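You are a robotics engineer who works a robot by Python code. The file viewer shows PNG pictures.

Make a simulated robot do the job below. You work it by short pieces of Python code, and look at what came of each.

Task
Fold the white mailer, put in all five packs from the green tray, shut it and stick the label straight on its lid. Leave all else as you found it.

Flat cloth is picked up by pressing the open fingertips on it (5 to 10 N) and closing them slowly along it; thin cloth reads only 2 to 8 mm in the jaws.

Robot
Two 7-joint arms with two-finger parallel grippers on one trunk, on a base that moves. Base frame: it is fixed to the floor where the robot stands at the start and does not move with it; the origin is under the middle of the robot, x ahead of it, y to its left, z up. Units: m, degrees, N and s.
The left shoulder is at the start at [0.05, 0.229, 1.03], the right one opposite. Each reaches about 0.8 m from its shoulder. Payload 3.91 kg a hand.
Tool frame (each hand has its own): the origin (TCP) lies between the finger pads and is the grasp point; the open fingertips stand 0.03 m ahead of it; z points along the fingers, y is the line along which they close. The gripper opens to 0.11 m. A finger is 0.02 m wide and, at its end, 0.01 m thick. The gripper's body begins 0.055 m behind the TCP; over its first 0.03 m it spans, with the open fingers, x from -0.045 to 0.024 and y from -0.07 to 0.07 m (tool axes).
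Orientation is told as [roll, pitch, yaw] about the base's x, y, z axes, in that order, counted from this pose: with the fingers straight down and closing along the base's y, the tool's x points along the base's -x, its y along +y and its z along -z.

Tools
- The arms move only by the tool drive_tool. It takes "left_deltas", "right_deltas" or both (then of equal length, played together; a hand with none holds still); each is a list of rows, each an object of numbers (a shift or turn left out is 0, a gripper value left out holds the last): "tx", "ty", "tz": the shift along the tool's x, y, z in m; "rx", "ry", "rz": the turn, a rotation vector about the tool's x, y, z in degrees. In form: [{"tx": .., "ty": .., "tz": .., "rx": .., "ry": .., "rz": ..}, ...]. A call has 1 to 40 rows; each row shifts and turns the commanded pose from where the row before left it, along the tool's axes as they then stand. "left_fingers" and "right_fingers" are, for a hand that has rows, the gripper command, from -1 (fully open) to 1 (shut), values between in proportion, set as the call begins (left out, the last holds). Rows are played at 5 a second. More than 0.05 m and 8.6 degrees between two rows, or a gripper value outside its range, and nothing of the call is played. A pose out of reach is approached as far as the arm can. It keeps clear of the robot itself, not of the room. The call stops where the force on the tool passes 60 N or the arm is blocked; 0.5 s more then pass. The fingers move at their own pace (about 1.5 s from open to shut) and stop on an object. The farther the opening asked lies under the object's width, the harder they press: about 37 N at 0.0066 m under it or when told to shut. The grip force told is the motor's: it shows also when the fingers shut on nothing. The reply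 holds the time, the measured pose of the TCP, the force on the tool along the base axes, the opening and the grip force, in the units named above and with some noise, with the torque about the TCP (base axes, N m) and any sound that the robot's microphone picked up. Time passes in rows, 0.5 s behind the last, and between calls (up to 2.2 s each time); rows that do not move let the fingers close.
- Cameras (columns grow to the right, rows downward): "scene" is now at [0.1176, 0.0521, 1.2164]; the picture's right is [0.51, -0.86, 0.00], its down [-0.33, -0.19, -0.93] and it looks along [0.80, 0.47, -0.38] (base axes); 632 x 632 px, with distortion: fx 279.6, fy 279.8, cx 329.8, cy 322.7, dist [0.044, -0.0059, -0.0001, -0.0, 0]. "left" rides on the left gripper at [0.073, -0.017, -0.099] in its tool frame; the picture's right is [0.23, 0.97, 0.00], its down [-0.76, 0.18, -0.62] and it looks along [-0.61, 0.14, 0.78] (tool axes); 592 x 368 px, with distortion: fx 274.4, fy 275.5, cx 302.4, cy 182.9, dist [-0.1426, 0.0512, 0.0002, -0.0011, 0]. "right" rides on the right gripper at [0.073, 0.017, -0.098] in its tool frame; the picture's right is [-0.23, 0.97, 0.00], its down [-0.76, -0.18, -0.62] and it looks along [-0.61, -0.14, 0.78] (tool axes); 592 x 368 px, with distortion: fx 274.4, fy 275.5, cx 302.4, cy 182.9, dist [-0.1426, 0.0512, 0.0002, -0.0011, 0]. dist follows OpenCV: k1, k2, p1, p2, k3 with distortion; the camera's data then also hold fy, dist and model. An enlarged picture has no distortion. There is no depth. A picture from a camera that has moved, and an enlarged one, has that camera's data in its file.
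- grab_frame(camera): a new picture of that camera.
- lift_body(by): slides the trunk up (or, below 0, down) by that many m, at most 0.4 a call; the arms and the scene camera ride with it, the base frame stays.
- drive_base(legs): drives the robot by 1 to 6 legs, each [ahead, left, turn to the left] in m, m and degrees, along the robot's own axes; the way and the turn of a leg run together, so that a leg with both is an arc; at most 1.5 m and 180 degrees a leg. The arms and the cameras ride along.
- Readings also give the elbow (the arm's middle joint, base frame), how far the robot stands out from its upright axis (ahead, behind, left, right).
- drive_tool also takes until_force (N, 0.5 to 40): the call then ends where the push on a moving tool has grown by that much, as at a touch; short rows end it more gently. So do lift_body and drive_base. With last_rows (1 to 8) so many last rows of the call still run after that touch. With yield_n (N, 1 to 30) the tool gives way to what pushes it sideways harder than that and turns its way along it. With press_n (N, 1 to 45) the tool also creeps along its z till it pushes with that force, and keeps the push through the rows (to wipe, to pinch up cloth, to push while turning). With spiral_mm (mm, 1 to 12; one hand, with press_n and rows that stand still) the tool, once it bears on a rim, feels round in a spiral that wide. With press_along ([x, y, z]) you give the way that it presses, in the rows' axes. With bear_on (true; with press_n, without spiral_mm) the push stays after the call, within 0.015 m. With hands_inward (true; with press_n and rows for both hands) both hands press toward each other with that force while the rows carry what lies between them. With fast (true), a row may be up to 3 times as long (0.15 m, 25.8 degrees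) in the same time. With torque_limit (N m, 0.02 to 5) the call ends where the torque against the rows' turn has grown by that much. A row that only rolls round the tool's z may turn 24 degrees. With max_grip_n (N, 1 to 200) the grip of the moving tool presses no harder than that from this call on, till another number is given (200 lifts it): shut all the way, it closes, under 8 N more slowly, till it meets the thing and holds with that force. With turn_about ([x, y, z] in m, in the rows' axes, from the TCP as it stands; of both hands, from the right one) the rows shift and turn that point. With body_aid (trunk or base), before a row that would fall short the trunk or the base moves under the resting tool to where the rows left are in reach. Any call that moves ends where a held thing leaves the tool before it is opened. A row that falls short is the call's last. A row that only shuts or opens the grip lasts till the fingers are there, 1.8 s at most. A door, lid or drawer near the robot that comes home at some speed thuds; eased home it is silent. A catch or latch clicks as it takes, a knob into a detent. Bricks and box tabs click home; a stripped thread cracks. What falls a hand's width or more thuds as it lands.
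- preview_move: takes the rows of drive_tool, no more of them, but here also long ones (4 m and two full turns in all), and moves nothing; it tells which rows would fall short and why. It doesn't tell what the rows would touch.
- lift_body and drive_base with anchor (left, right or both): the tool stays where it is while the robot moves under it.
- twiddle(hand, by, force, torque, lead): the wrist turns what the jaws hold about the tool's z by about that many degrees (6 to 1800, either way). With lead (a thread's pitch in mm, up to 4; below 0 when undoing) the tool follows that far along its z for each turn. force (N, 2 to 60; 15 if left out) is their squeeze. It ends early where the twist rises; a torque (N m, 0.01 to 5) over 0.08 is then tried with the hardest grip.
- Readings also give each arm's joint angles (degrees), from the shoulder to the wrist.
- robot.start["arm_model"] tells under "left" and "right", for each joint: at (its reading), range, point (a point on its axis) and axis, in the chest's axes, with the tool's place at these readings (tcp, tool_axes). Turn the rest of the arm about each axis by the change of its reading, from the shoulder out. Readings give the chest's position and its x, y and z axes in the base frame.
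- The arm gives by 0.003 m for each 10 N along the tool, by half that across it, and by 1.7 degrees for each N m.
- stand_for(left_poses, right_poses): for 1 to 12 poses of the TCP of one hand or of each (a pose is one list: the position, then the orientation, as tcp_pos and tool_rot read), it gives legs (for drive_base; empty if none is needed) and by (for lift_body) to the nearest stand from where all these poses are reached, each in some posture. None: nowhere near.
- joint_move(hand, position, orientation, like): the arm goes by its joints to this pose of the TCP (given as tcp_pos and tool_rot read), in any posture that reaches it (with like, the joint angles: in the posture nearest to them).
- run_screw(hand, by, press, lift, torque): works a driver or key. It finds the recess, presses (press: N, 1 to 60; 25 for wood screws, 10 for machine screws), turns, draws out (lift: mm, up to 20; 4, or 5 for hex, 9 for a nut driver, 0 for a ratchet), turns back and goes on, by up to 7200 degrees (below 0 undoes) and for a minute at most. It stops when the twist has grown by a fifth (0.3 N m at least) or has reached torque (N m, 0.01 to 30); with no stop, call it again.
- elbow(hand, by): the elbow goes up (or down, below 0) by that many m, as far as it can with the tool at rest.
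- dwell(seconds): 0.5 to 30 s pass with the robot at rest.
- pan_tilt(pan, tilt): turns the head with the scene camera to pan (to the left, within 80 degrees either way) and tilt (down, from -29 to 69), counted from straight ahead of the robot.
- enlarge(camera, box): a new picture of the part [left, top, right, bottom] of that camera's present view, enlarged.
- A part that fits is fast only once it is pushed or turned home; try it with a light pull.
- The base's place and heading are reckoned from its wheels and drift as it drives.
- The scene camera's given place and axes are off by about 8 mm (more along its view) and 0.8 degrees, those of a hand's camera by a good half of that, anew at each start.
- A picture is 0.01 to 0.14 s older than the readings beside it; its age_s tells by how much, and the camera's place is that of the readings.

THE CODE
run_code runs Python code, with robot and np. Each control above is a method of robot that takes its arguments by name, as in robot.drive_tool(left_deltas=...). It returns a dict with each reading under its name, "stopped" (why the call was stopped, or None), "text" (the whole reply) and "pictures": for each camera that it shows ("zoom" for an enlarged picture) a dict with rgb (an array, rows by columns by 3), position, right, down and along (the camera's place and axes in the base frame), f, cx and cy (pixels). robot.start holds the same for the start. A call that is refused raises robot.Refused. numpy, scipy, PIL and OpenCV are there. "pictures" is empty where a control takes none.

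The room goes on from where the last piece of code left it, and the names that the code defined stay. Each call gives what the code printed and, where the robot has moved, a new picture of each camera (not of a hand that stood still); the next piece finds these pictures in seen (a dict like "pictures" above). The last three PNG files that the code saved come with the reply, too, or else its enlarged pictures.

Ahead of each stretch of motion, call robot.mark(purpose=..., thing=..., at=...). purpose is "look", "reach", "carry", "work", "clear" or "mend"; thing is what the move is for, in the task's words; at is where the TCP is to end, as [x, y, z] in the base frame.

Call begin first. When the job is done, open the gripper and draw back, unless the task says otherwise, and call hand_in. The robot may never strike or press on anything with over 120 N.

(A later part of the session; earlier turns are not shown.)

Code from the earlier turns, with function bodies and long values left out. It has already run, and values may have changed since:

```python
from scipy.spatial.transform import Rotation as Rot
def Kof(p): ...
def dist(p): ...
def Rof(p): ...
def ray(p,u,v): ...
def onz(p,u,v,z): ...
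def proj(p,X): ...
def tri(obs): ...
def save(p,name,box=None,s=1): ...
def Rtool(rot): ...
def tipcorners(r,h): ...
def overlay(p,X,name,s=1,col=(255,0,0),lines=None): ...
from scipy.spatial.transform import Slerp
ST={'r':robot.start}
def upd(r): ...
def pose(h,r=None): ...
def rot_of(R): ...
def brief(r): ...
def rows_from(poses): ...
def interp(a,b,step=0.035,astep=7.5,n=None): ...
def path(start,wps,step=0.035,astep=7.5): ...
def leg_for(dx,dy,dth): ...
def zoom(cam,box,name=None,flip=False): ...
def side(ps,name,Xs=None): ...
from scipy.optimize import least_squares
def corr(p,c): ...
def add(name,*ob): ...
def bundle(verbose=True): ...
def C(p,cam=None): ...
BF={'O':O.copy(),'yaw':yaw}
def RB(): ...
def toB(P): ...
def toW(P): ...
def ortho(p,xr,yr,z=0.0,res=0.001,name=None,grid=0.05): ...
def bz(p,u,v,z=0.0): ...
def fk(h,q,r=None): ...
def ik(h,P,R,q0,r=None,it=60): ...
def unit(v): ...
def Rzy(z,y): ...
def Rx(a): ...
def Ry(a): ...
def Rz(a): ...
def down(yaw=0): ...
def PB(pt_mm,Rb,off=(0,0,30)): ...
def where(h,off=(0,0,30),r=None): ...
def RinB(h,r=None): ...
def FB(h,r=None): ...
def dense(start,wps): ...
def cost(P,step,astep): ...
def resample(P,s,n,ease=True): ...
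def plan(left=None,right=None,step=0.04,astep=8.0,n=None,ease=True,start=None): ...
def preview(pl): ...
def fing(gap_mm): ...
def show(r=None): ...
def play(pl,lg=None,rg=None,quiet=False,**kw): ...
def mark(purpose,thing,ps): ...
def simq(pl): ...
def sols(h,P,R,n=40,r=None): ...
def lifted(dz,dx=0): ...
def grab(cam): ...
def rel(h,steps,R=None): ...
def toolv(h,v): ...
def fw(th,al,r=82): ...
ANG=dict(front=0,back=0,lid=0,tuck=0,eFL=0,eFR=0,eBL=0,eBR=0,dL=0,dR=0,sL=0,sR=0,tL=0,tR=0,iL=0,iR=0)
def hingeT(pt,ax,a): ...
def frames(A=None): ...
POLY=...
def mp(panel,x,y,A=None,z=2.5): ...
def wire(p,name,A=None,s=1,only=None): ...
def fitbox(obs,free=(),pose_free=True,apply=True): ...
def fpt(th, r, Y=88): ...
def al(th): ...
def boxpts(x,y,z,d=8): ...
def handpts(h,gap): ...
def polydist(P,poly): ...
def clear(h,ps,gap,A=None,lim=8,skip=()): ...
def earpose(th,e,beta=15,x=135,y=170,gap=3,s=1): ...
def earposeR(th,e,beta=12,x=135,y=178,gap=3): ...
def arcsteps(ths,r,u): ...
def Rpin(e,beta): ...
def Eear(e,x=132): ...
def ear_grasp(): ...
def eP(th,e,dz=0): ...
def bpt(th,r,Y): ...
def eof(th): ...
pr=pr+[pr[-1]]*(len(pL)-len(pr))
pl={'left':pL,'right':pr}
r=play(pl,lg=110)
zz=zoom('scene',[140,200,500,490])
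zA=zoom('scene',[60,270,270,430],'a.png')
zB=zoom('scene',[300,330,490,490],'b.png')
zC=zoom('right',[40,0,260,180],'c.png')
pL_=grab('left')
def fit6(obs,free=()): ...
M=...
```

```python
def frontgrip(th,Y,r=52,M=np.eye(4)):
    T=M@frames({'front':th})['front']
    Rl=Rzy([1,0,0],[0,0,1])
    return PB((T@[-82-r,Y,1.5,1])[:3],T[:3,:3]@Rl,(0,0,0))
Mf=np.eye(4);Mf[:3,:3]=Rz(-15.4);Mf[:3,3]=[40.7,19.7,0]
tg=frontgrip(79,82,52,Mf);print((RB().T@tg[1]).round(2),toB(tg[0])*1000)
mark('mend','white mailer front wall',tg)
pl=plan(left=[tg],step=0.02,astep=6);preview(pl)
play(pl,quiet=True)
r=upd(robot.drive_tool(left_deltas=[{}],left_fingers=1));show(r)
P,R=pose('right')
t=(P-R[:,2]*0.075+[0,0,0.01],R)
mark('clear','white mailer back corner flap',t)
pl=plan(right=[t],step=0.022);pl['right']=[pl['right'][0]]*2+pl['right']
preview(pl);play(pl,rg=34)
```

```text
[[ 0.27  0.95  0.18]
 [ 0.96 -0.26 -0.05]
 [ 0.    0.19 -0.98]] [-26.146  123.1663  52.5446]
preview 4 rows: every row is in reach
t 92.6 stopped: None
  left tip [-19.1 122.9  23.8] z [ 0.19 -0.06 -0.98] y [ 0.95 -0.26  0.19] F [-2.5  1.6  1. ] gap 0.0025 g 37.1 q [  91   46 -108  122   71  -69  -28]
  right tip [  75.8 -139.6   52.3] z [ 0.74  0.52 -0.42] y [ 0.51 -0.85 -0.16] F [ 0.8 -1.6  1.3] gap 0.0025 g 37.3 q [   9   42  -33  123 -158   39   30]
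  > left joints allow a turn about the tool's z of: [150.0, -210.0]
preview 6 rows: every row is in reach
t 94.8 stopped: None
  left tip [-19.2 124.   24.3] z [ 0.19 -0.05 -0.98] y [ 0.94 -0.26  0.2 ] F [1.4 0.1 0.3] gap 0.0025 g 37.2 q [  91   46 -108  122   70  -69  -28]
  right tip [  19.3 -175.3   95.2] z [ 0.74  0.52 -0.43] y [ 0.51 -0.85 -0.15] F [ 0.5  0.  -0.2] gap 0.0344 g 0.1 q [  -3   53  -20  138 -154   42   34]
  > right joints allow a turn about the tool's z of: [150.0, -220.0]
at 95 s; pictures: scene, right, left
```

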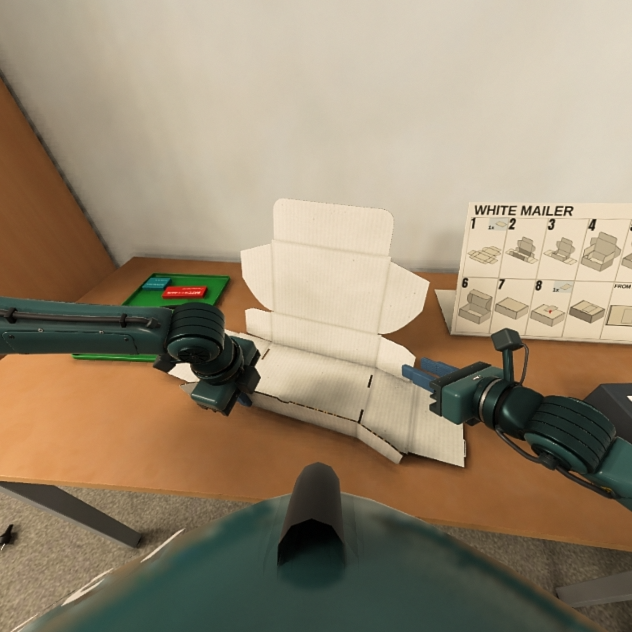

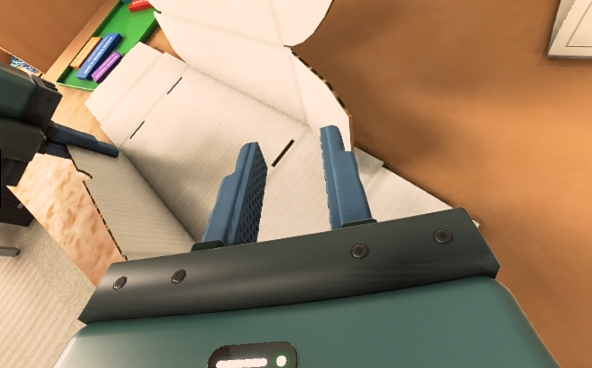

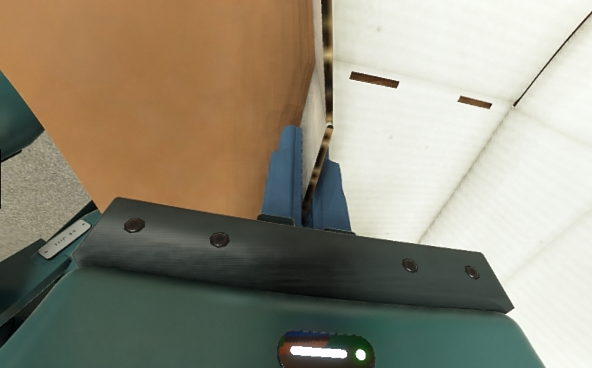

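```python
def Rside(al,s,yaw=0): # fingers pointing inward by al degrees; s=-1 right side
    return Rx(-s*al)@down(yaw)
print(Rside(55,-1).round(2))
tests=[('ear',PB((75,-185,35),down(-10))),('earend',PB((60,-70,35),down(0))),('FR',PB((-130,-185,40),down(0))),('under',PB((20,-300,12),Rside(45,-1))),('up',PB((20,-265,97),Rside(55,-1))),('wall',PB((20,-110,92),Rside(55,-1))),('pinch',PB((20,-124,40),Rside(0,-1)))]
for q0 in ([80,25,-95,90,-95,80,-100],[80,25,-95,90,90,-78,70]):
    q=q0
    for n,ps in tests:
        q,e,pts=ik('right',*ps,q);print(n,q.round(),'%.4f'%e,(toB(pts[3])*1000).round())
q0=np.array(ST['r']['right_joint angles'])
tF=PB((40,-235,110),down(0))
q1,e,_=ik('right',*tF,[80,40,-95,100,90,-78,50]);print(q1.round(),e)
for u in np.linspace(0,1,11):
    p,R,pts,_=fk('right',q0+(q1-q0)*u);print((toB(p)*1000).round(0),(RB().T@R[:,2]).round(2),'elbow',(toB(pts[3])*1000).round(0),'wrist',(toB(pts[5])*1000).round(0))
```

```text
[[-1.    0.    0.  ]
 [ 0.    0.57  0.82]
 [ 0.    0.82 -0.57]]
ear [  85.   37.  -97.   94.  -94.   81. -111.] 0.0000 [ -93. -430.  304.]
earend [  87.   20.  -98.   88.  -93.   80. -109.] 0.0000 [ -56. -342.  306.]
FR [  86.   50. -103.  139. -104.   82.  -87.] 0.0000 [-133. -482.  307.]
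under [  40.   70.  -56.   93.  -60.   65. -171.] 0.0120 [-257. -549.  239.]
up [  33.   68.  -37.   98.  -56.   71. -166.] 0.0000 [-263. -547.  228.]
wall [  40.   50.  -46.  108.  -77.   62. -142.] 0.0000 [-201. -490.  175.]
pinch [  78.   32.  -88.  104. -101.   89. -107.] 0.0000 [ -84. -406.  271.]
ear [ 84.  38. -95.  94.  85. -82.  69.] 0.0000 [ -94. -430.  298.]
earend [ 84.  20. -95.  88.  84. -83.  71.] 0.0000 [ -58. -344.  293.]
FR [ 82.  50. -98. 139.  76. -84.  93.] 0.0000 [-136. -484.  294.]
under [ 60.  72. -81.  93. 128. -59.   2.] 0.0000 [-245. -552.  271.]
up [ 55.  74. -66.  98. 134. -64.   8.] 0.0000 [-255. -556.  273.]
wall [ 55.  56. -66. 108. 113. -51.  34.] 0.0000 [-188. -508.  225.]
pinch [ 82.  32. -92. 104.  82. -86.  74.] 0.0000 [ -82. -406.  286.]
[ 93.  50. -93. 106.  92. -88.  59.] 2.5956270419459414e-16
[  -3. -191.  107.] [ 0.74  0.52 -0.43] elbow [-338. -512.  135.] wrist [-143. -289.  189.]
[ -14. -130.  143.] [ 0.57  0.78 -0.26] elbow [-307. -508.  135.] wrist [-122. -278.  193.]
[-14. -98. 195.] [ 0.46  0.89 -0.02] elbow [-276. -504.  141.] wrist [-101. -266.  199.]
[  9. -92. 243.] [0.47 0.86 0.19] elbow [-246. -500.  152.] wrist [ -81. -255.  208.]
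[  51. -101.  271.] [0.59 0.76 0.28] elbow [-219. -496.  168.] wrist [ -62. -245.  218.]
[ 101. -118.  269.] [0.76 0.62 0.2 ] elbow [-194. -493.  188.] wrist [ -43. -236.  231.]
[ 142. -138.  239.] [ 0.87  0.48 -0.03] elbow [-172. -490.  213.] wrist [ -25. -230.  245.]
[ 158. -161.  195.] [ 0.87  0.34 -0.36] elbow [-155. -487.  241.] wrist [  -7. -226.  262.]
[ 144. -187.  152.] [ 0.7   0.2  -0.68] elbow [-142. -485.  271.] wrist [  10. -226.  282.]
[ 100. -213.  130.] [ 0.39  0.08 -0.92] elbow [-134. -483.  304.] wrist [  26. -228.  304.]
[  40. -235.  140.] [-0.  0. -1.] elbow [-132. -482.  337.] wrist [  40. -235.  330.]
at 95 s; pictures: none, as the robot has not moved
```

```python
def rigid(ps,M):
    """apply box-frame transform M (mm) to a world pose"""
    Pb=toB(ps[0])*1000;Rb=RB().T@ps[1]
    return toW((M@np.r_[Pb,1])[:3]/1000),RB()@M[:3,:3]@Rb
def Mxy(x,y,a,z=0):
    M=np.eye(4);M[:3,:3]=Rz(a);M[:3,3]=[x,y,z];return M
cur=pose('left');Mi=np.linalg.inv(Mf)
Mt=Mxy(0,0,2.5)
wl=[rigid(cur,Mxy(40.7*(1-u),19.7*(1-u),-15.4+17.9*u,z)@Mi) for u,z in [(0.1,2),(0.5,2),(0.9,2),(1,0)]]
tF=PB((55,-235,110),down(0))
pl=plan(left=wl,right=[PB((10,-215,135),Slerp([0,1],Rot.from_matrix([RinB('right'),down(0)]))(0.3).as_matrix()),tF],step=0.03,astep=7)
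preview(pl);simq({'right':pl['right']})
mark('mend','white mailer',wl[-1])
play(pl,rg=0)
CMD={'right':pl['right'][-1],'left':pl['left'][-1]}
zA=zoom('scene',[300,290,490,480],'a.png');zA['cam']='scene'
zB=zoom('left',[240,20,560,220],'b.png');zB['cam']='left'
```

```text
preview 24 rows: every row is in reach
right 0 [  -5.   49.  -17.  138. -151.   44.   28.] err 0.0000 elbow [-346. -499.  119.] wrist [-143. -289.  190.]
right 4 [   3.   68.  -17.  134. -115.   36.   -5.] err 0.0000 elbow [-320. -552.  206.] wrist [-110. -338.  227.]
right 8 [ 19.  73. -22. 126. -84.  49. -47.] err 0.0000 elbow [-296. -560.  239.] wrist [ -65. -370.  271.]
right 12 [ 38.  63. -33. 116. -83.  72. -69.] err 0.0000 elbow [-241. -535.  219.] wrist [ -12. -356.  294.]
right 16 [ 56.  57. -49. 108. -84.  86. -89.] err 0.0000 elbow [-190. -514.  238.] wrist [  29. -323.  315.]
right 20 [  74.   53.  -69.  104.  -87.   92. -107.] err 0.0000 elbow [-150. -494.  277.] wrist [  52. -277.  328.]
right 24 [  88.   48.  -87.  102.  -91.   92. -123.] err 0.0000 elbow [-126. -475.  320.] wrist [  55. -235.  330.]
t 100.0 stopped: None
  left tip [-87.9  80.8  25.8] z [ 0.19  0.   -0.98] y [0.98 0.04 0.19] F [ 0.3 -0.   0. ] gap 0.0025 g 37.2 q [  87   38 -106  132   65  -80    9]
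  right tip [  56.7 -235.5  109.6] z [ 0.   -0.01 -1.  ] y [-0.    1.   -0.01] F [-0.8 -0.2  0.4] gap 0.0 g 26.8 q [  72   45  -66  102 -100  103 -125]
  > left joints allow a turn about the tool's z of: [200.0, -190.0]
  > right joints allow a turn about the tool's z of: [300.0, -40.0]
at 100 s; pictures: scene, right, left, a.png, b.png
```

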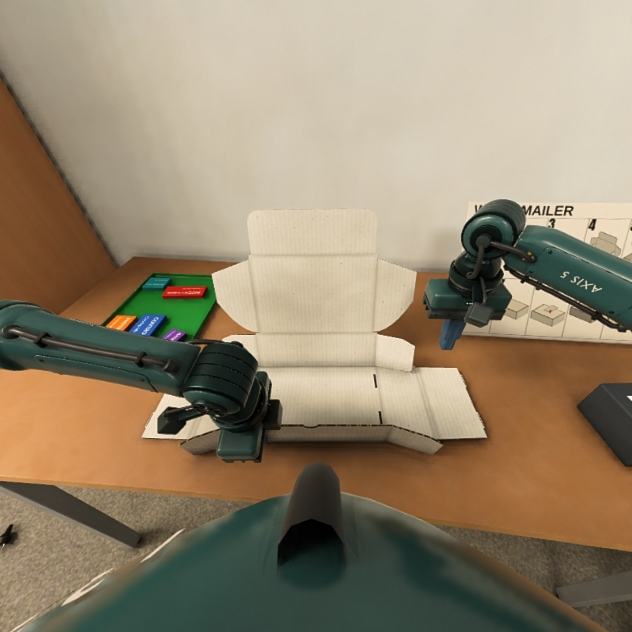

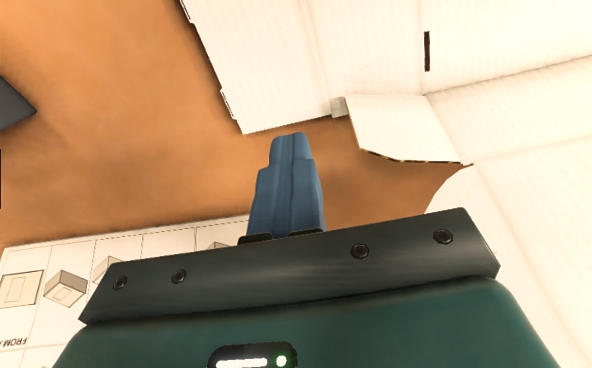

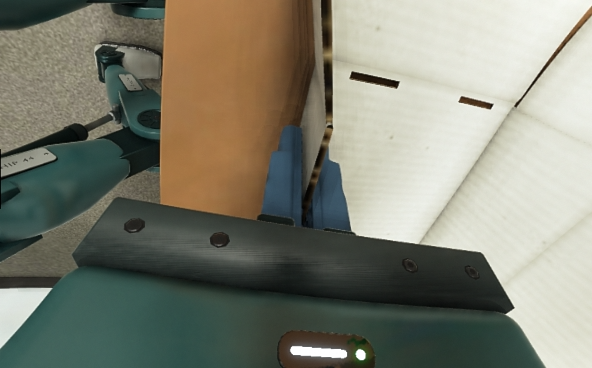

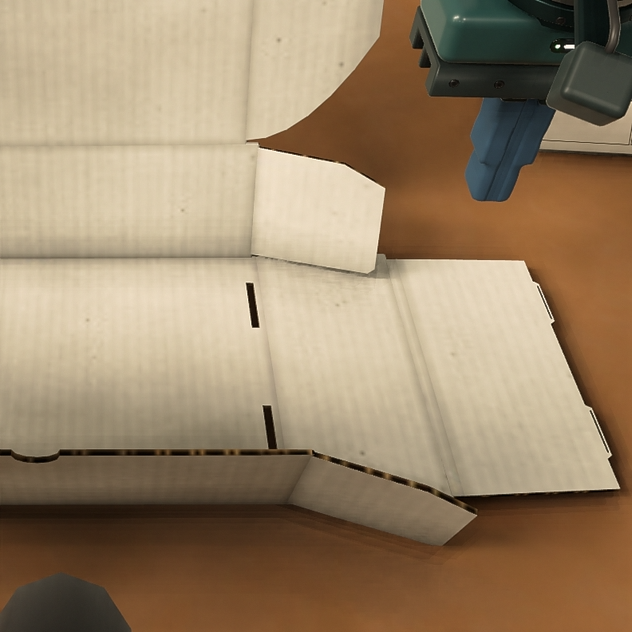

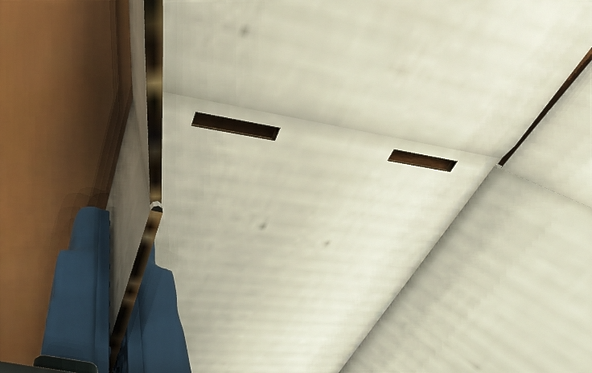

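```python
zoom('right',[0,240,130,368],'a.png',True)
zT=zoom('scene',[200,195,430,345],'b.png');zT['cam']='scene'
ANG.update(eBR=15,back=72,front=79)
obs=[(zA,250,283,'base',60,-121.7),(zA,255,327,'base',27,-121.7),(zA,267,406,'base',-27,-121.7),(zA,311,450,'front',-164,-125.5),(zA,258,143,'back',163,-125.5),(zA,385,188,'eBR',146,-202.5),(zA,345,164,'eBR',158.5,-177.5),(zA,477,512,'eFR',-146.5,-202.5),(zA,380,35,'dR',232,-190.5),
 (zB,194,119,'base',-60,121.7),(zB,278,134,'base',-27,121.7),(zB,391,156,'base',27,121.7),(zB,454,167,'base',60,121.7)]
M,A=fit6(obs,free=('front','back','eBR','eFR','lid'))
```

```text
[-0.4  0.8  4.9 -0.5  1.2  1.7] {'front': 78.7, 'back': 70.6, 'eBR': 21.7, 'eFR': -16.0, 'lid': 0.9} [ 0.  -0.2  0.5 -0.4 -0.4  0.3  0.7 -0.2  1.2 -0.2  0.4  0.5 -0.2 -0.7
  0.7  0.  -0.7  0.5  0.2 -0.8 -0.3 -0.5  0.7 -0.5 -0.2 -0.2]
at 100 s; pictures: a.png, b.png
```

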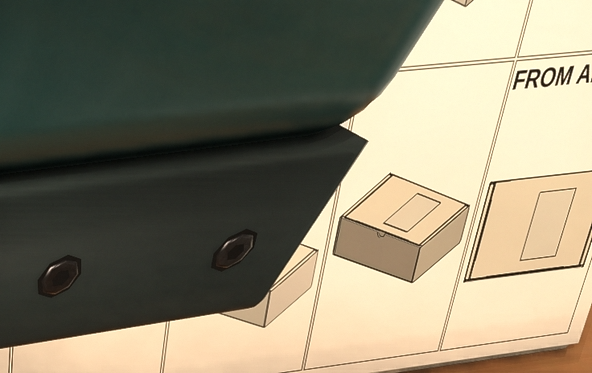

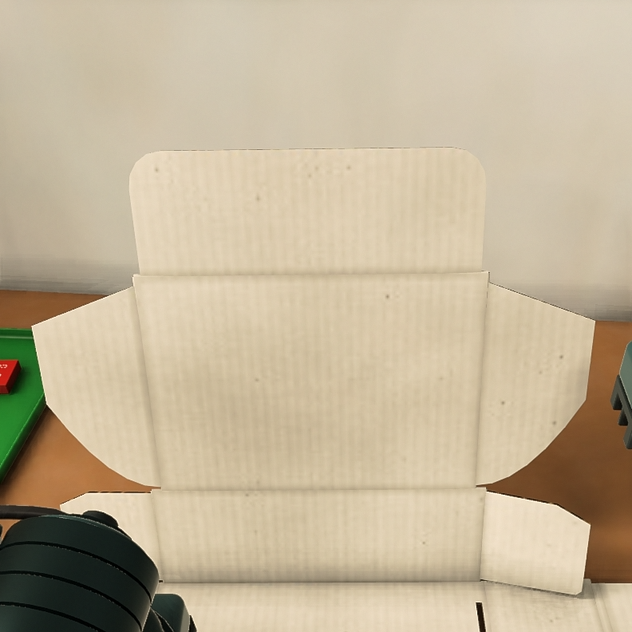

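```python
ANG.update(A)
def rebase(x,y,a):
    BF['O']=toW([x/1000,y/1000,0]);BF['yaw']+=np.radians(a)
rebase(-0.4,0.8,1.7)
STK=handpts('right',0);STK=np.r_[STK['f+'],STK['f-']]
def stick_on(panel,x,y,A,Rb,Z,side=-1):
    """tip point so that the shut fingers just touch the panel's outer (side=-1) face near flat point x,y, tips at height Z"""
    T=frames(A)[panel];Ti=np.linalg.inv(T);c=(T@[x,y,1.5,1])[:3];n=T[:3,2]*side;n=unit([n[0],n[1],0])
    pts=(STK-[0,0,30])@Rb.T
    for d in np.arange(45,-20,-0.5):
        p=np.array([c[0],c[1],Z])+n*d
        if polydist((pts+p)@Ti[:3,:3].T+Ti[:3,3],POLY[panel]).min()<0.8: return p
    raise ValueError('no touch')
es=[25,45,65,85,105,125,145,165]
WB=[stick_on('eBR',110,-183,{'eBR':e},down(0),38) for e in es]
for e,w in zip(es,WB): print(e,w.round(),clear('right',PB(w,down(0)),0,{'eBR':e},lim=12,skip=(('f+','eBR'),('f-','eBR'))))
w0=WB[0]+[8,-10,0]
wp=[PB(w0+[0,-25,35],down(0)),PB(w0,down(0))]+[PB(w,down(0)) for w in WB]
pl=plan(right=wp,step=0.022,start=CMD);pl['right']+=[pl['right'][-1]]*3
lowL=(CMD['left'][0]-[0,0,0.005],CMD['left'][1])
pl['left']=[CMD['left']]+interp(CMD['left'],lowL,n=3);pl['left']+=[lowL]*(len(pl['right'])-len(pl['left']))
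print([clear('right',p,0,lim=8) for p in pl['right'][:6]])
preview(pl)
```

```text
25 [  96. -191.   38.] {'f+/dR': 12, 'body/lid': 4, 'body/dR': -1, 'wrist/dR': 1}
45 [  72. -187.   38.] {'body/dR': 5}
65 [  52. -172.   38.] {}
85 [  39. -148.   38.] {}
105 [  35. -127.   38.] {}
125 [  37. -107.   38.] {}
145 [ 47. -88.  38.] {}
165 [ 65. -74.  38.] {'body/lid': 12}
[{}, {}, {}, {}, {'body/dR': 3}, {'body/dR': -1, 'wrist/dR': 2}]
preview 17 rows: every row is in reach
at 100 s; pictures: scene
```

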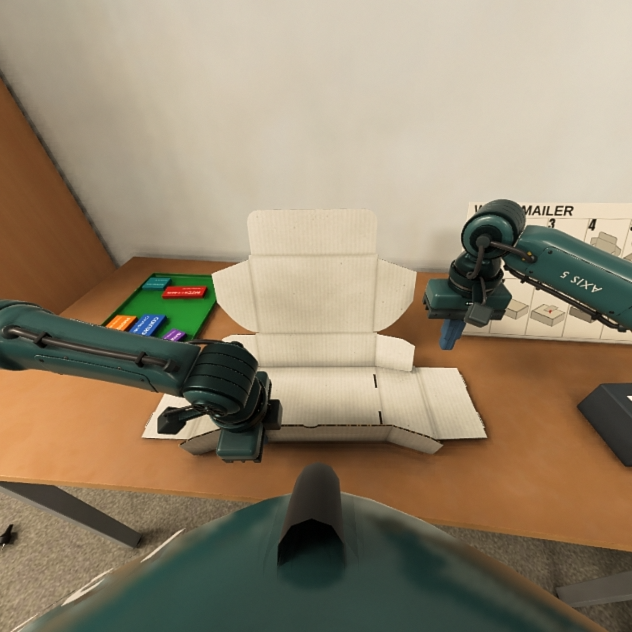

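```python
Rs=Ry(-15)@down(0)
WB=[stick_on('eBR',110,-183,{'eBR':e},Rs,38) for e in es]
for e,w in zip(es,WB): print(e,w.round(),clear('right',PB(w,Rs),0,{'eBR':e},lim=12,skip=(('f+','eBR'),('f-','eBR'))))
w0=WB[0]+[5,-12,0]
wp=[PB(w0+[0,-25,25],Rs),PB(w0,Rs)]+[PB(w,Rs) for w in WB]
pl=plan(right=wp,step=0.022,start=CMD);pl['right']+=[pl['right'][-1]]*3
pl['left']=[CMD['left']]+interp(CMD['left'],lowL,n=3);pl['left']+=[lowL]*(len(pl['right'])-len(pl['left']))
cl=[clear('right',p,0,lim=6) for p in pl['right'][:7]];print(cl)
if 'every row' in preview(pl) and not any('body' in k or 'wrist' in k for c in cl for k in c):
    mark('work','white mailer back corner flap',wp[-1])
    r=play(pl);CMD={h:P[-1] for h,P in pl.items()}
    zA=zoom('scene',[290,290,430,430],'a.png');zA['cam']='scene'
    zB=zoom('right',[150,40,450,220],'b.png');zB['cam']='right'
```

```text
25 [ 104. -195.   38.] {'body/dR': 0}
45 [  78. -192.   38.] {}
65 [  53. -174.   38.] {}
85 [  39. -148.   38.] {}
105 [  35. -125.   38.] {}
125 [  38. -106.   38.] {}
145 [ 48. -88.  38.] {}
165 [ 66. -73.  38.] {}
[{}, {}, {}, {}, {}, {'body/dR': 0}, {'f+/eBR': 1, 'body/dR': -1}]
preview 18 rows: every row is in reach
at 100 s; pictures: scene
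```

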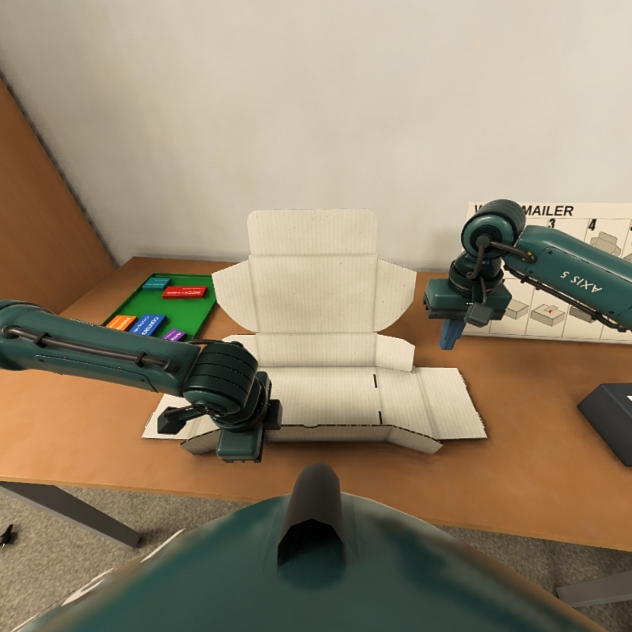

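```python
def Rsw(e): return Rx(np.interp(e,[25,85],[28,0]))@Ry(-10)@down(0)
WB=[stick_on('eBR',110,-183,{'eBR':e},Rsw(e),38 if e>50 else 32) for e in es]
for e,w in zip(es,WB): print(e,w.round(),clear('right',PB(w,Rsw(e)),0,{'eBR':e},lim=12,skip=(('f+','eBR'),('f-','eBR'))))
w0=WB[0]+[4,-14,2]
wp=[PB(w0+[-3,-22,20],Rsw(25)),PB(w0,Rsw(25))]+[PB(w,Rsw(e)) for e,w in zip(es,WB)]
pl=plan(right=wp,step=0.022,start=CMD);pl['right']+=[pl['right'][-1]]*3
pl['left']=[CMD['left']]+interp(CMD['left'],lowL,n=3);pl['left']+=[lowL]*(len(pl['right'])-len(pl['left']))
cl=[clear('right',p,0,lim=3) for p in pl['right'][:9]];print(cl)
if 'every row' in preview(pl) and not any('body' in k or 'wrist' in k for c in cl for k in c):
    mark('work','white mailer back corner flap',wp[-1])
    r=play(pl);CMD={h:P[-1] for h,P in pl.items()}
    zA=zoom('scene',[290,290,430,430],'a.png');zA['cam']='scene'
    zB=zoom('right',[150,40,450,220],'b.png');zB['cam']='right'
```

```text
25 [  91. -189.   32.] {}
45 [  68. -182.   32.] {}
65 [  50. -168.   38.] {}
85 [  39. -148.   38.] {}
105 [  35. -126.   38.] {}
125 [  38. -106.   38.] {}
145 [ 47. -88.  38.] {}
165 [ 66. -73.  38.] {}
[{}, {}, {}, {}, {}, {}, {}, {'f+/eBR': -1, 'f-/eBR': -1}, {'f+/eBR': -1, 'f-/eBR': -1}]
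preview 18 rows: every row is in reach
t 103.7 stopped: None
  left tip [-85.6  83.2  23.4] z [ 0.2   0.01 -0.98] y [0.98 0.02 0.2 ] F [0.1 2.1 7.5] gap 0.0025 g 37.6 q [  86   37 -107  132   63  -80   10]
  right tip [ 66.6 -76.   37.9] z [ 0.18  0.   -0.98] y [-0.  1.  0.] F [-0.4  0.4 -0.4] gap 0.0 g 26.2 q [  68   22  -75   96 -120   94 -111]
  > left joints allow a turn about the tool's z of: [200.0, -190.0]
  > right joints allow a turn about the tool's z of: [300.0, -60.0]
at 104 s; pictures: scene, right, a.png, b.png
```

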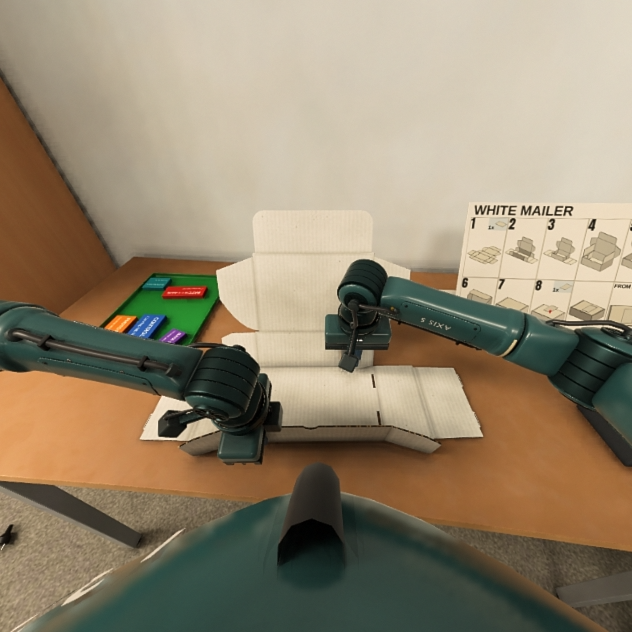

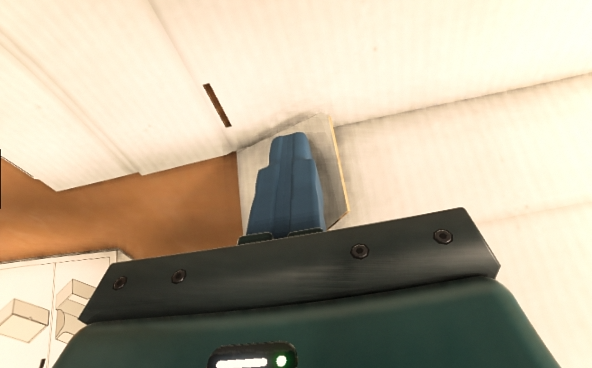

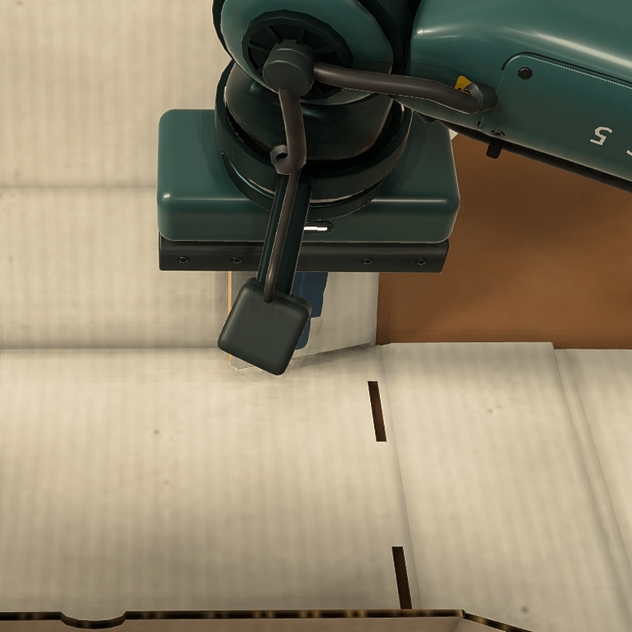

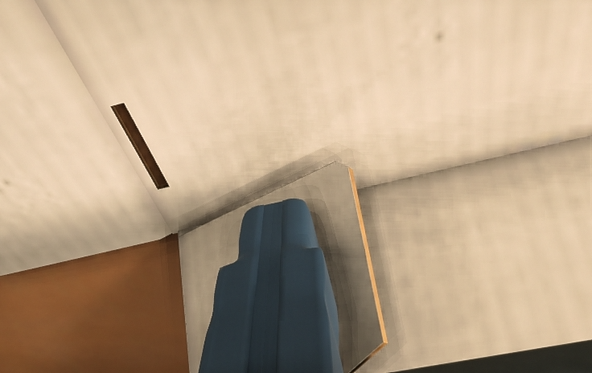

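```python
A0=dict(ANG);ANG.update(eBR=160,back=66)
fitbox([(zB,118,104,'base',27,-121.7),(zB,163,187,'base',60,-121.7),(zA,373,381,'base',60,-121.7),(zA,381,441,'base',27,-121.7),(zA,397,547,'base',-27,-121.7),(zB,387,343,'eBR',146,-202.5),(zB,353,168,'eBR',88.5,-202.5),(zA,552,343,'sR',82.5,-212),(zA,463,612,'front',-164,-125.5)],free=('eBR','back','front'))
ANG.update(eBR=85,back=71)
Rf=down(0)
ef=[-14,10,35,60,85,110,135,160]
WF=[stick_on('eFR',-125,-183,{'eFR':e},Rf,38) for e in ef]
for e,w in zip(ef,WF): print(e,w.round(),clear('right',PB(w,Rf),0,{'eFR':e},lim=14,skip=(('f+','eFR'),('f-','eFR'))))
```

```text
shift [1.77 2.28 1.2 ] {'eBR': 158.4, 'back': 63.7, 'front': 78.2} res mm [-0.1 -0.8  0.1 -1.1 -0.2 -0.4  0.1 -0.9 -0.  -0.   0.  -0.2 -0.2  0.3
  0.5 -0.6 -0.   0. ]
-14 [-123. -176.   38.] {}
10 [-101. -186.   38.] {}
35 [ -78. -186.   38.] {}
60 [ -53. -173.   38.] {}
85 [ -36. -148.   38.] {}
110 [ -32. -123.   38.] {}
135 [-38. -98.  38.] {}
160 [-56. -77.  38.] {}
at 104 s; pictures: none, as the robot has not moved
```

```python
rebase(-1.0,-1.2,-0.7)
back=[PB(WB[i],Ry(-10)@down(0)) for i in (6,5,4,3)]+[PB((42,-172,40),Ry(-6)@down(0)),PB((10,-205,42),Rf),PB((-90,-228,42),Rf),PB((-126,-218,40),Rf),PB((-136,-190,38),Rf)]
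WF2=WF+[stick_on('eFR',-125,-183,{'eFR':165},Rf,38)]
wp=back+[PB(w,Rf) for w in WF2]
pl=plan(right=wp,step=0.026,start=CMD);pl['right']+=[pl['right'][-1]]*3
print([clear('right',p,0,{'eFR':-16,'eBR':78},lim=5) for p in pl['right'][5:16]])
if 'every row' in preview(pl):
    mark('work','white mailer front corner flap',wp[-1])
    r=play(pl);CMD.update({h:P[-1] for h,P in pl.items()})
    zB=zoom('right',[100,0,450,220],'b.png');zB['cam']='right'
    zA=zoom('scene',[290,290,490,490],'a.png');zA['cam']='scene'
```

```text
[{}, {}, {}, {}, {}, {}, {}, {}, {}, {'f+/eFR': 1, 'f-/eFR': -1}, {'f+/eFR': -1, 'f-/eFR': -1}]
preview 25 rows: every row is in reach
t 108.8 stopped: None
  left tip [-86.1  82.5  23.4] z [ 0.2   0.   -0.98] y [0.98 0.   0.2 ] F [-0.5  2.   7.5] gap 0.0025 g 36.7 q [  86   37 -107  132   63  -80   10]
  right tip [-59.7 -76.3  37.5] z [ 0. -0. -1.] y [-0.  1. -0.] F [-0.4 -0.1 -0.5] gap 0.0 g 26.0 q [  66   25  -78  114 -110  100  -95]
  > right joints allow a turn about the tool's z of: [270.0, -80.0]
at 109 s; pictures: scene, right, b.png, a.png
```

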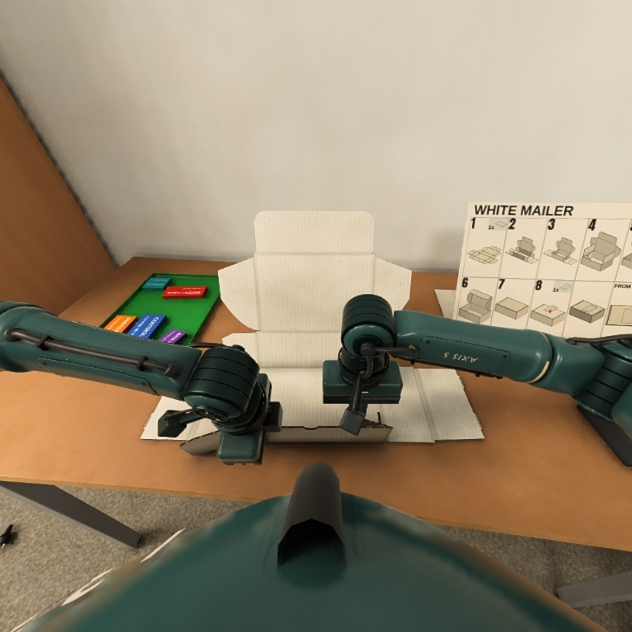

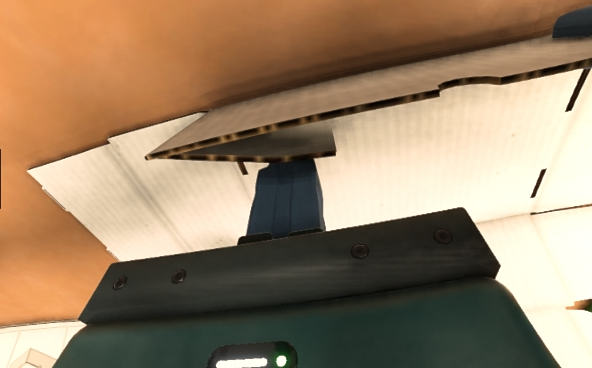

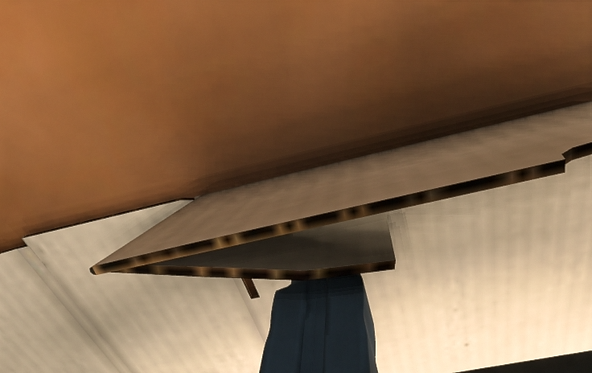

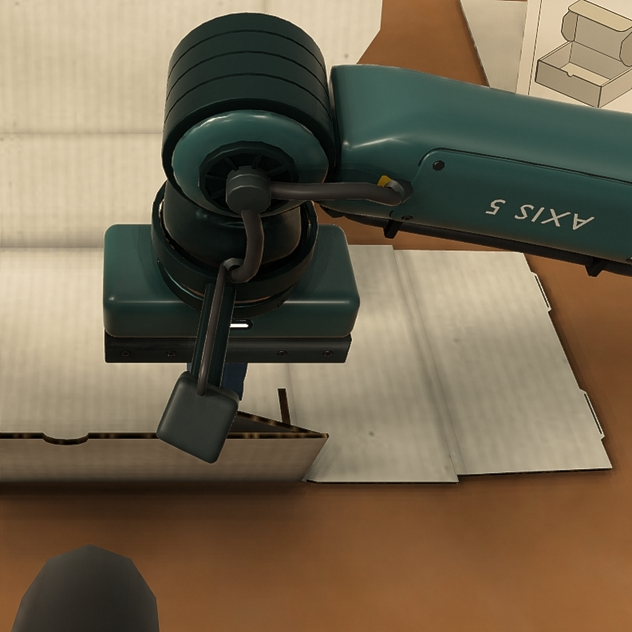

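```python
Ru=Rside(32,-1)
UP0=(0,10,30)
tU=PB((15,-316,16),Ru,UP0)
wp=[PB(WF[i],Rf) for i in (6,5,4)]+[PB((-42,-172,42),Rf),PB((-25,-235,48),Rside(14,-1)),PB((10,-308,36),Ru,UP0),tU]
pl=plan(right=wp,step=0.03,start=CMD)
if 'every row' in preview(pl):
    mark('reach','white mailer right side wall',tU)
    r=play(pl);CMD.update({h:P[-1] for h,P in pl.items()})
    zA=zoom('scene',[310,300,470,460],'a.png');zA['cam']='scene'
    zB=zoom('right',[150,0,592,240],'b.png');zB['cam']='right'
```

```text
preview 11 rows: every row is in reach
t 111.4 stopped: None
  left tip [-86.1  82.4  23.4] z [ 0.2   0.   -0.98] y [0.98 0.   0.2 ] F [0.1 1.9 7.9] gap 0.0025 g 37.3 q [  86   37 -107  132   64  -80   10]
  right tip [  13.9 -327.2    9.6] z [-0.    0.53 -0.85] y [-0.    0.85  0.53] F [-1.  -0.4 -0.4] gap 0.0 g 26.8 q [  49   69  -62   94  -73   70 -166]
  > right joints allow a turn about the tool's z of: [340.0, 0.0]
at 111 s; pictures: scene, right, a.png, b.png
```

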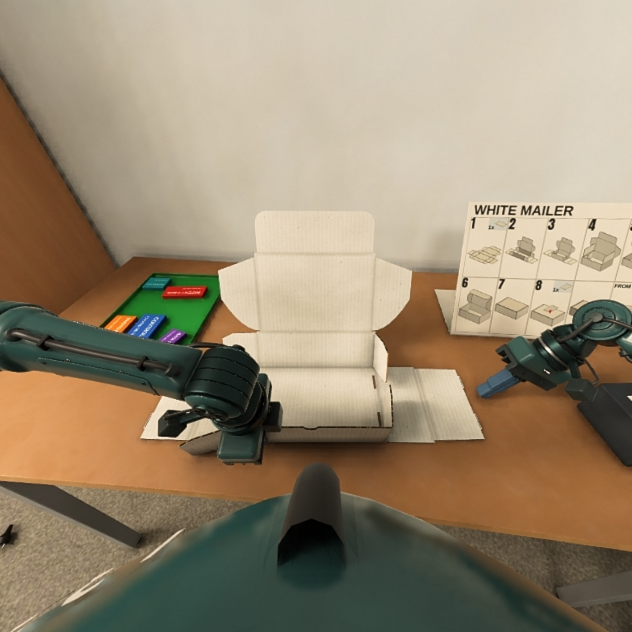

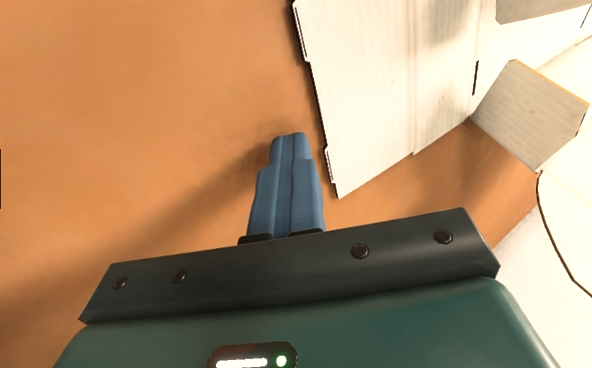

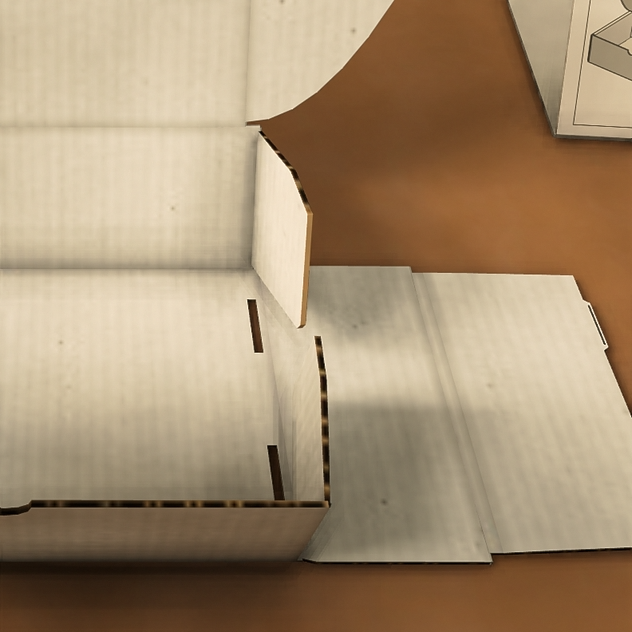

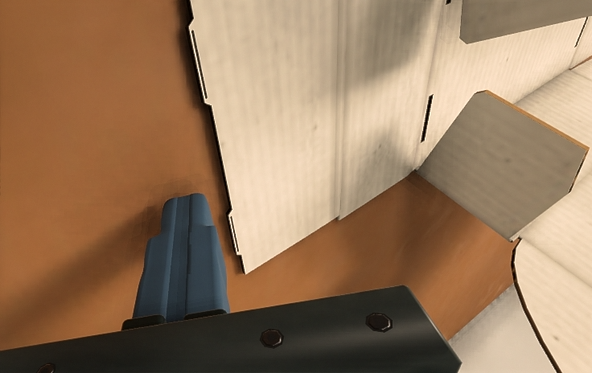

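```python
ANG.update(eFR=82,eBR=80,back=68)
zL=zoom('left',[240,20,560,220]);zL['cam']='left'
obs=[(zA,251,300,'base',60,-121.7),(zA,258,352,'base',27,-121.7),(zA,272,446,'base',-27,-121.7),(zA,328,503,'front',-164,-125.5),(zA,259,126,'back',163,-125.5),(zA,309,213,'eBR',146,-202.5),(zA,302,324,'eBR',88.5,-202.5),(zA,317,338,'eFR',-146.5,-202.5),(zA,573,275,'iR',75.5,-299),(zA,491,561,'sR',-82.5,-212),(zA,411,267,'sR',82.5,-212),
 (zB,246,273,'iR',75.5,-299),(zB,340,219,'sR',82.5,-212),(zB,431,95,'base',27,-121.7),(zB,423,141,'base',60,-121.7),(zB,587,150,'eBR',146,-202.5),(zB,487,91,'eBR',88.5,-202.5),
 (zL,194,119,'base',-60,121.7),(zL,278,134,'base',-27,121.7),(zL,391,156,'base',27,121.7),(zL,454,167,'base',60,121.7)]
M,A=fit6(obs,free=('front','back','eBR','eFR','sR'))
print((M@np.r_[mp('iR',15,-299,A,z=0),1]).round(1))
save(zL,'a.png');wire(zB,'b.png',A)
print(np.array(ST['r']['left_moment'])@RB())
```

```text
[ 0.9  0.7  0.1  0.8  0.1 -0.1] {'front': 78.4, 'back': 63.8, 'eBR': 80.8, 'eFR': 83.5, 'sR': 1.4} [-0.1 -0.8 -0.3 -0.8 -1.  -0.2  0.   0.1  1.9  1.2  0.1 -0.3 -0.7 -0.6
  0.  -0.2  0.4  0.5 -0.5 -0.2 -0.2 -0.7  0.2 -0.7  0.7 -0.4  0.5  0.2
 -0.1 -0.1 -0.6  0.2 -0.2 -0.2 -0.4 -0.1 -0.9  0.1  0.1  0.1 -0.6  0.4]
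[  15.1 -298.4    0.2    1. ]
[ 0.5312 -0.0717  0.    ]
at 111 s; pictures: a.png, b.png
```

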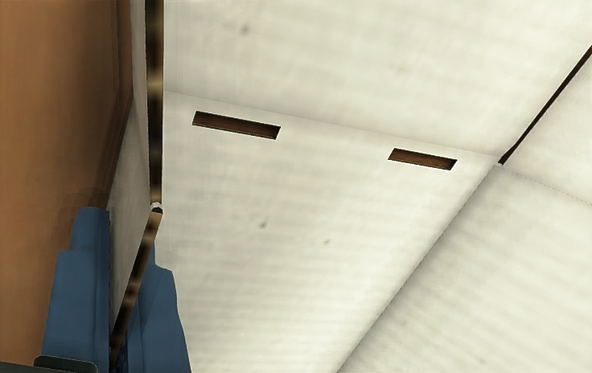

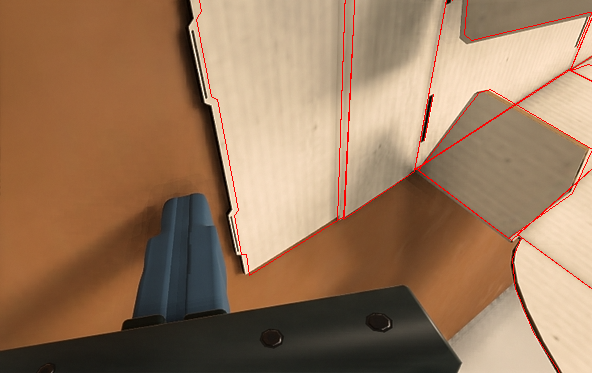

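```python
rebase(0.9,0.7,-0.1);ANG.update(front=79,back=64,eBR=81,eFR=83.5,eBL=-14,eFL=-18)
q=ST['r']['left_joint angles']
for th,e,b in [(66,0,20),(66,8,20),(66,8,15),(87,8,20),(87,4,20),(87,4,15)]:
    ps=earpose(th,e,b,x=138,y=176);qq,err,pts=ik('left',*ps,[40,45,-45,70,130,-65,100])
    print(th,e,b,qq.round(),'%.4f'%err,(toB(pts[3])*1000).round(),(toB(pts[5])*1000).round(),clear('left',ps,40,{'back':th,'eBL':e},lim=25,skip=(('f+','eBL'),('f-','eBL'))))
print(RinB('left').round(2),(RB().T@earpose(66,8,20)[1]).round(2))
```

```text
66 0 20 [ 48.  34. -44.  51. 124. -91. 108.] 0.0000 [-165.  366.  161.] [131. 355. 112.] {'f-/table': 23, 'body/table': 21}
66 8 20 [ 43.  41. -43.  65. 123. -79. 115.] 0.0000 [-194.  393.  158.] [102. 352. 125.] {'f-/table': 25}
66 8 15 [ 40.  39. -38.  65. 125. -79. 114.] 0.0000 [-202.  389.  146.] [ 95. 357. 111.] {'body/table': 23}
87 8 20 [ 32.  45. -35.  79. 122. -69. 100.] 0.0000 [-237.  414.  144.] [ 57. 352. 124.] {}
87 4 20 [ 35.  43. -36.  74. 122. -75.  97.] 0.0000 [-223.  405.  145.] [ 72. 354. 123.] {}
87 4 15 [ 33.  41. -32.  72. 124. -77.  94.] 0.0000 [-226.  396.  133.] [ 71. 359. 107.] {}
[[-0.01  0.98  0.2 ]
 [ 1.    0.01  0.  ]
 [ 0.    0.2  -0.98]] [[ 0.43 -0.9  -0.02]
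 [-0.34 -0.14 -0.93]
 [ 0.84  0.4  -0.37]]
at 111 s; pictures: none, as the robot has not moved
```

```python
tg=earpose(66,5,19,x=138,y=176)
tpre=(tg[0]-tg[1][:,2]*0.066,tg[1])
P,R=pose('left')
up=(P-R[:,2]*0.080,R)
Rg=RB().T@tg[1]
Rm=Rside(25,1,0)
wp=[up,PB((-70,170,125),Rside(8,1,-50)),PB((0,250,115),Rm),tpre]
pl=plan(left=wp,step=0.04,astep=8.3);pl['left']=[pl['left'][0]]+pl['left']
print([clear('left',p,70,lim=10) for p in pl['left'][4::2]])
t=preview(pl);simq(pl)
if 'every row' in t:
    mark('reach','white mailer back corner flap',tpre)
    r=play(pl,lg=70);CMD['left']=pose('left')
    zB=zoom('left',[130,20,480,240],'b.png');zB['cam']='left'
    zA=zoom('scene',[130,280,330,480],'a.png');zA['cam']='scene'
```

```text
[{}, {}, {}, {}, {}, {}, {}, {}, {}, {}, {}, {}, {}, {}]
preview 30 rows: every row is in reach
left 0 [  86.   37. -105.  133.   63.  -81.    9.] err 0.0000 elbow [-114.  374.  300.] wrist [-131.   81.  239.]
left 4 [ 95.  41. -96. 138.  80. -86.  11.] err 0.0000 elbow [-126.  390.  346.] wrist [-138.   91.  321.]
left 8 [ 95.  60. -92. 130.  94. -83.  15.] err 0.0000 elbow [-199.  459.  339.] wrist [-79. 184. 340.]
left 12 [ 89.  69. -88. 117. 103. -80.  23.] err 0.0000 elbow [-243.  484.  324.] wrist [-27. 275. 330.]
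left 16 [ 81.  70. -83. 102. 112. -79.  35.] err 0.0000 elbow [-250.  487.  310.] wrist [ 16. 347. 307.]
left 20 [ 74.  61. -79.  84. 123. -86.  53.] err 0.0000 elbow [-210.  463.  285.] wrist [ 75. 370. 266.]
left 24 [ 65.  53. -70.  67. 131. -91.  73.] err 0.0000 elbow [-186.  438.  247.] wrist [110. 395. 212.]
left 28 [ 55.  46. -56.  55. 133. -91.  97.] err 0.0000 elbow [-179.  413.  204.] wrist [118. 414. 158.]
left 30 [ 51.  43. -48.  53. 131. -90. 108.] err 0.0000 elbow [-181.  404.  186.] wrist [115. 417. 139.]
t 119.0 stopped: None
  left tip [103.3 209.1  61.8] z [-0.06 -0.95 -0.32] y [-0.91 -0.08  0.41] F [-0.2  0.1 -0.6] gap 0.0704 g 0.1 q [ 58  46 -67  51 145 -86 102]
  right tip [  13.7 -327.8    9.1] z [-0.    0.53 -0.85] y [-0.01  0.85  0.53] F [ 0.7 -0.4 -0.5] gap 0.0 g 26.5 q [  49   69  -62   94  -73   70 -166]
  > left joints allow a turn about the tool's z of: [280.0, -70.0]
at 119 s; pictures: scene, left, b.png, a.png
```

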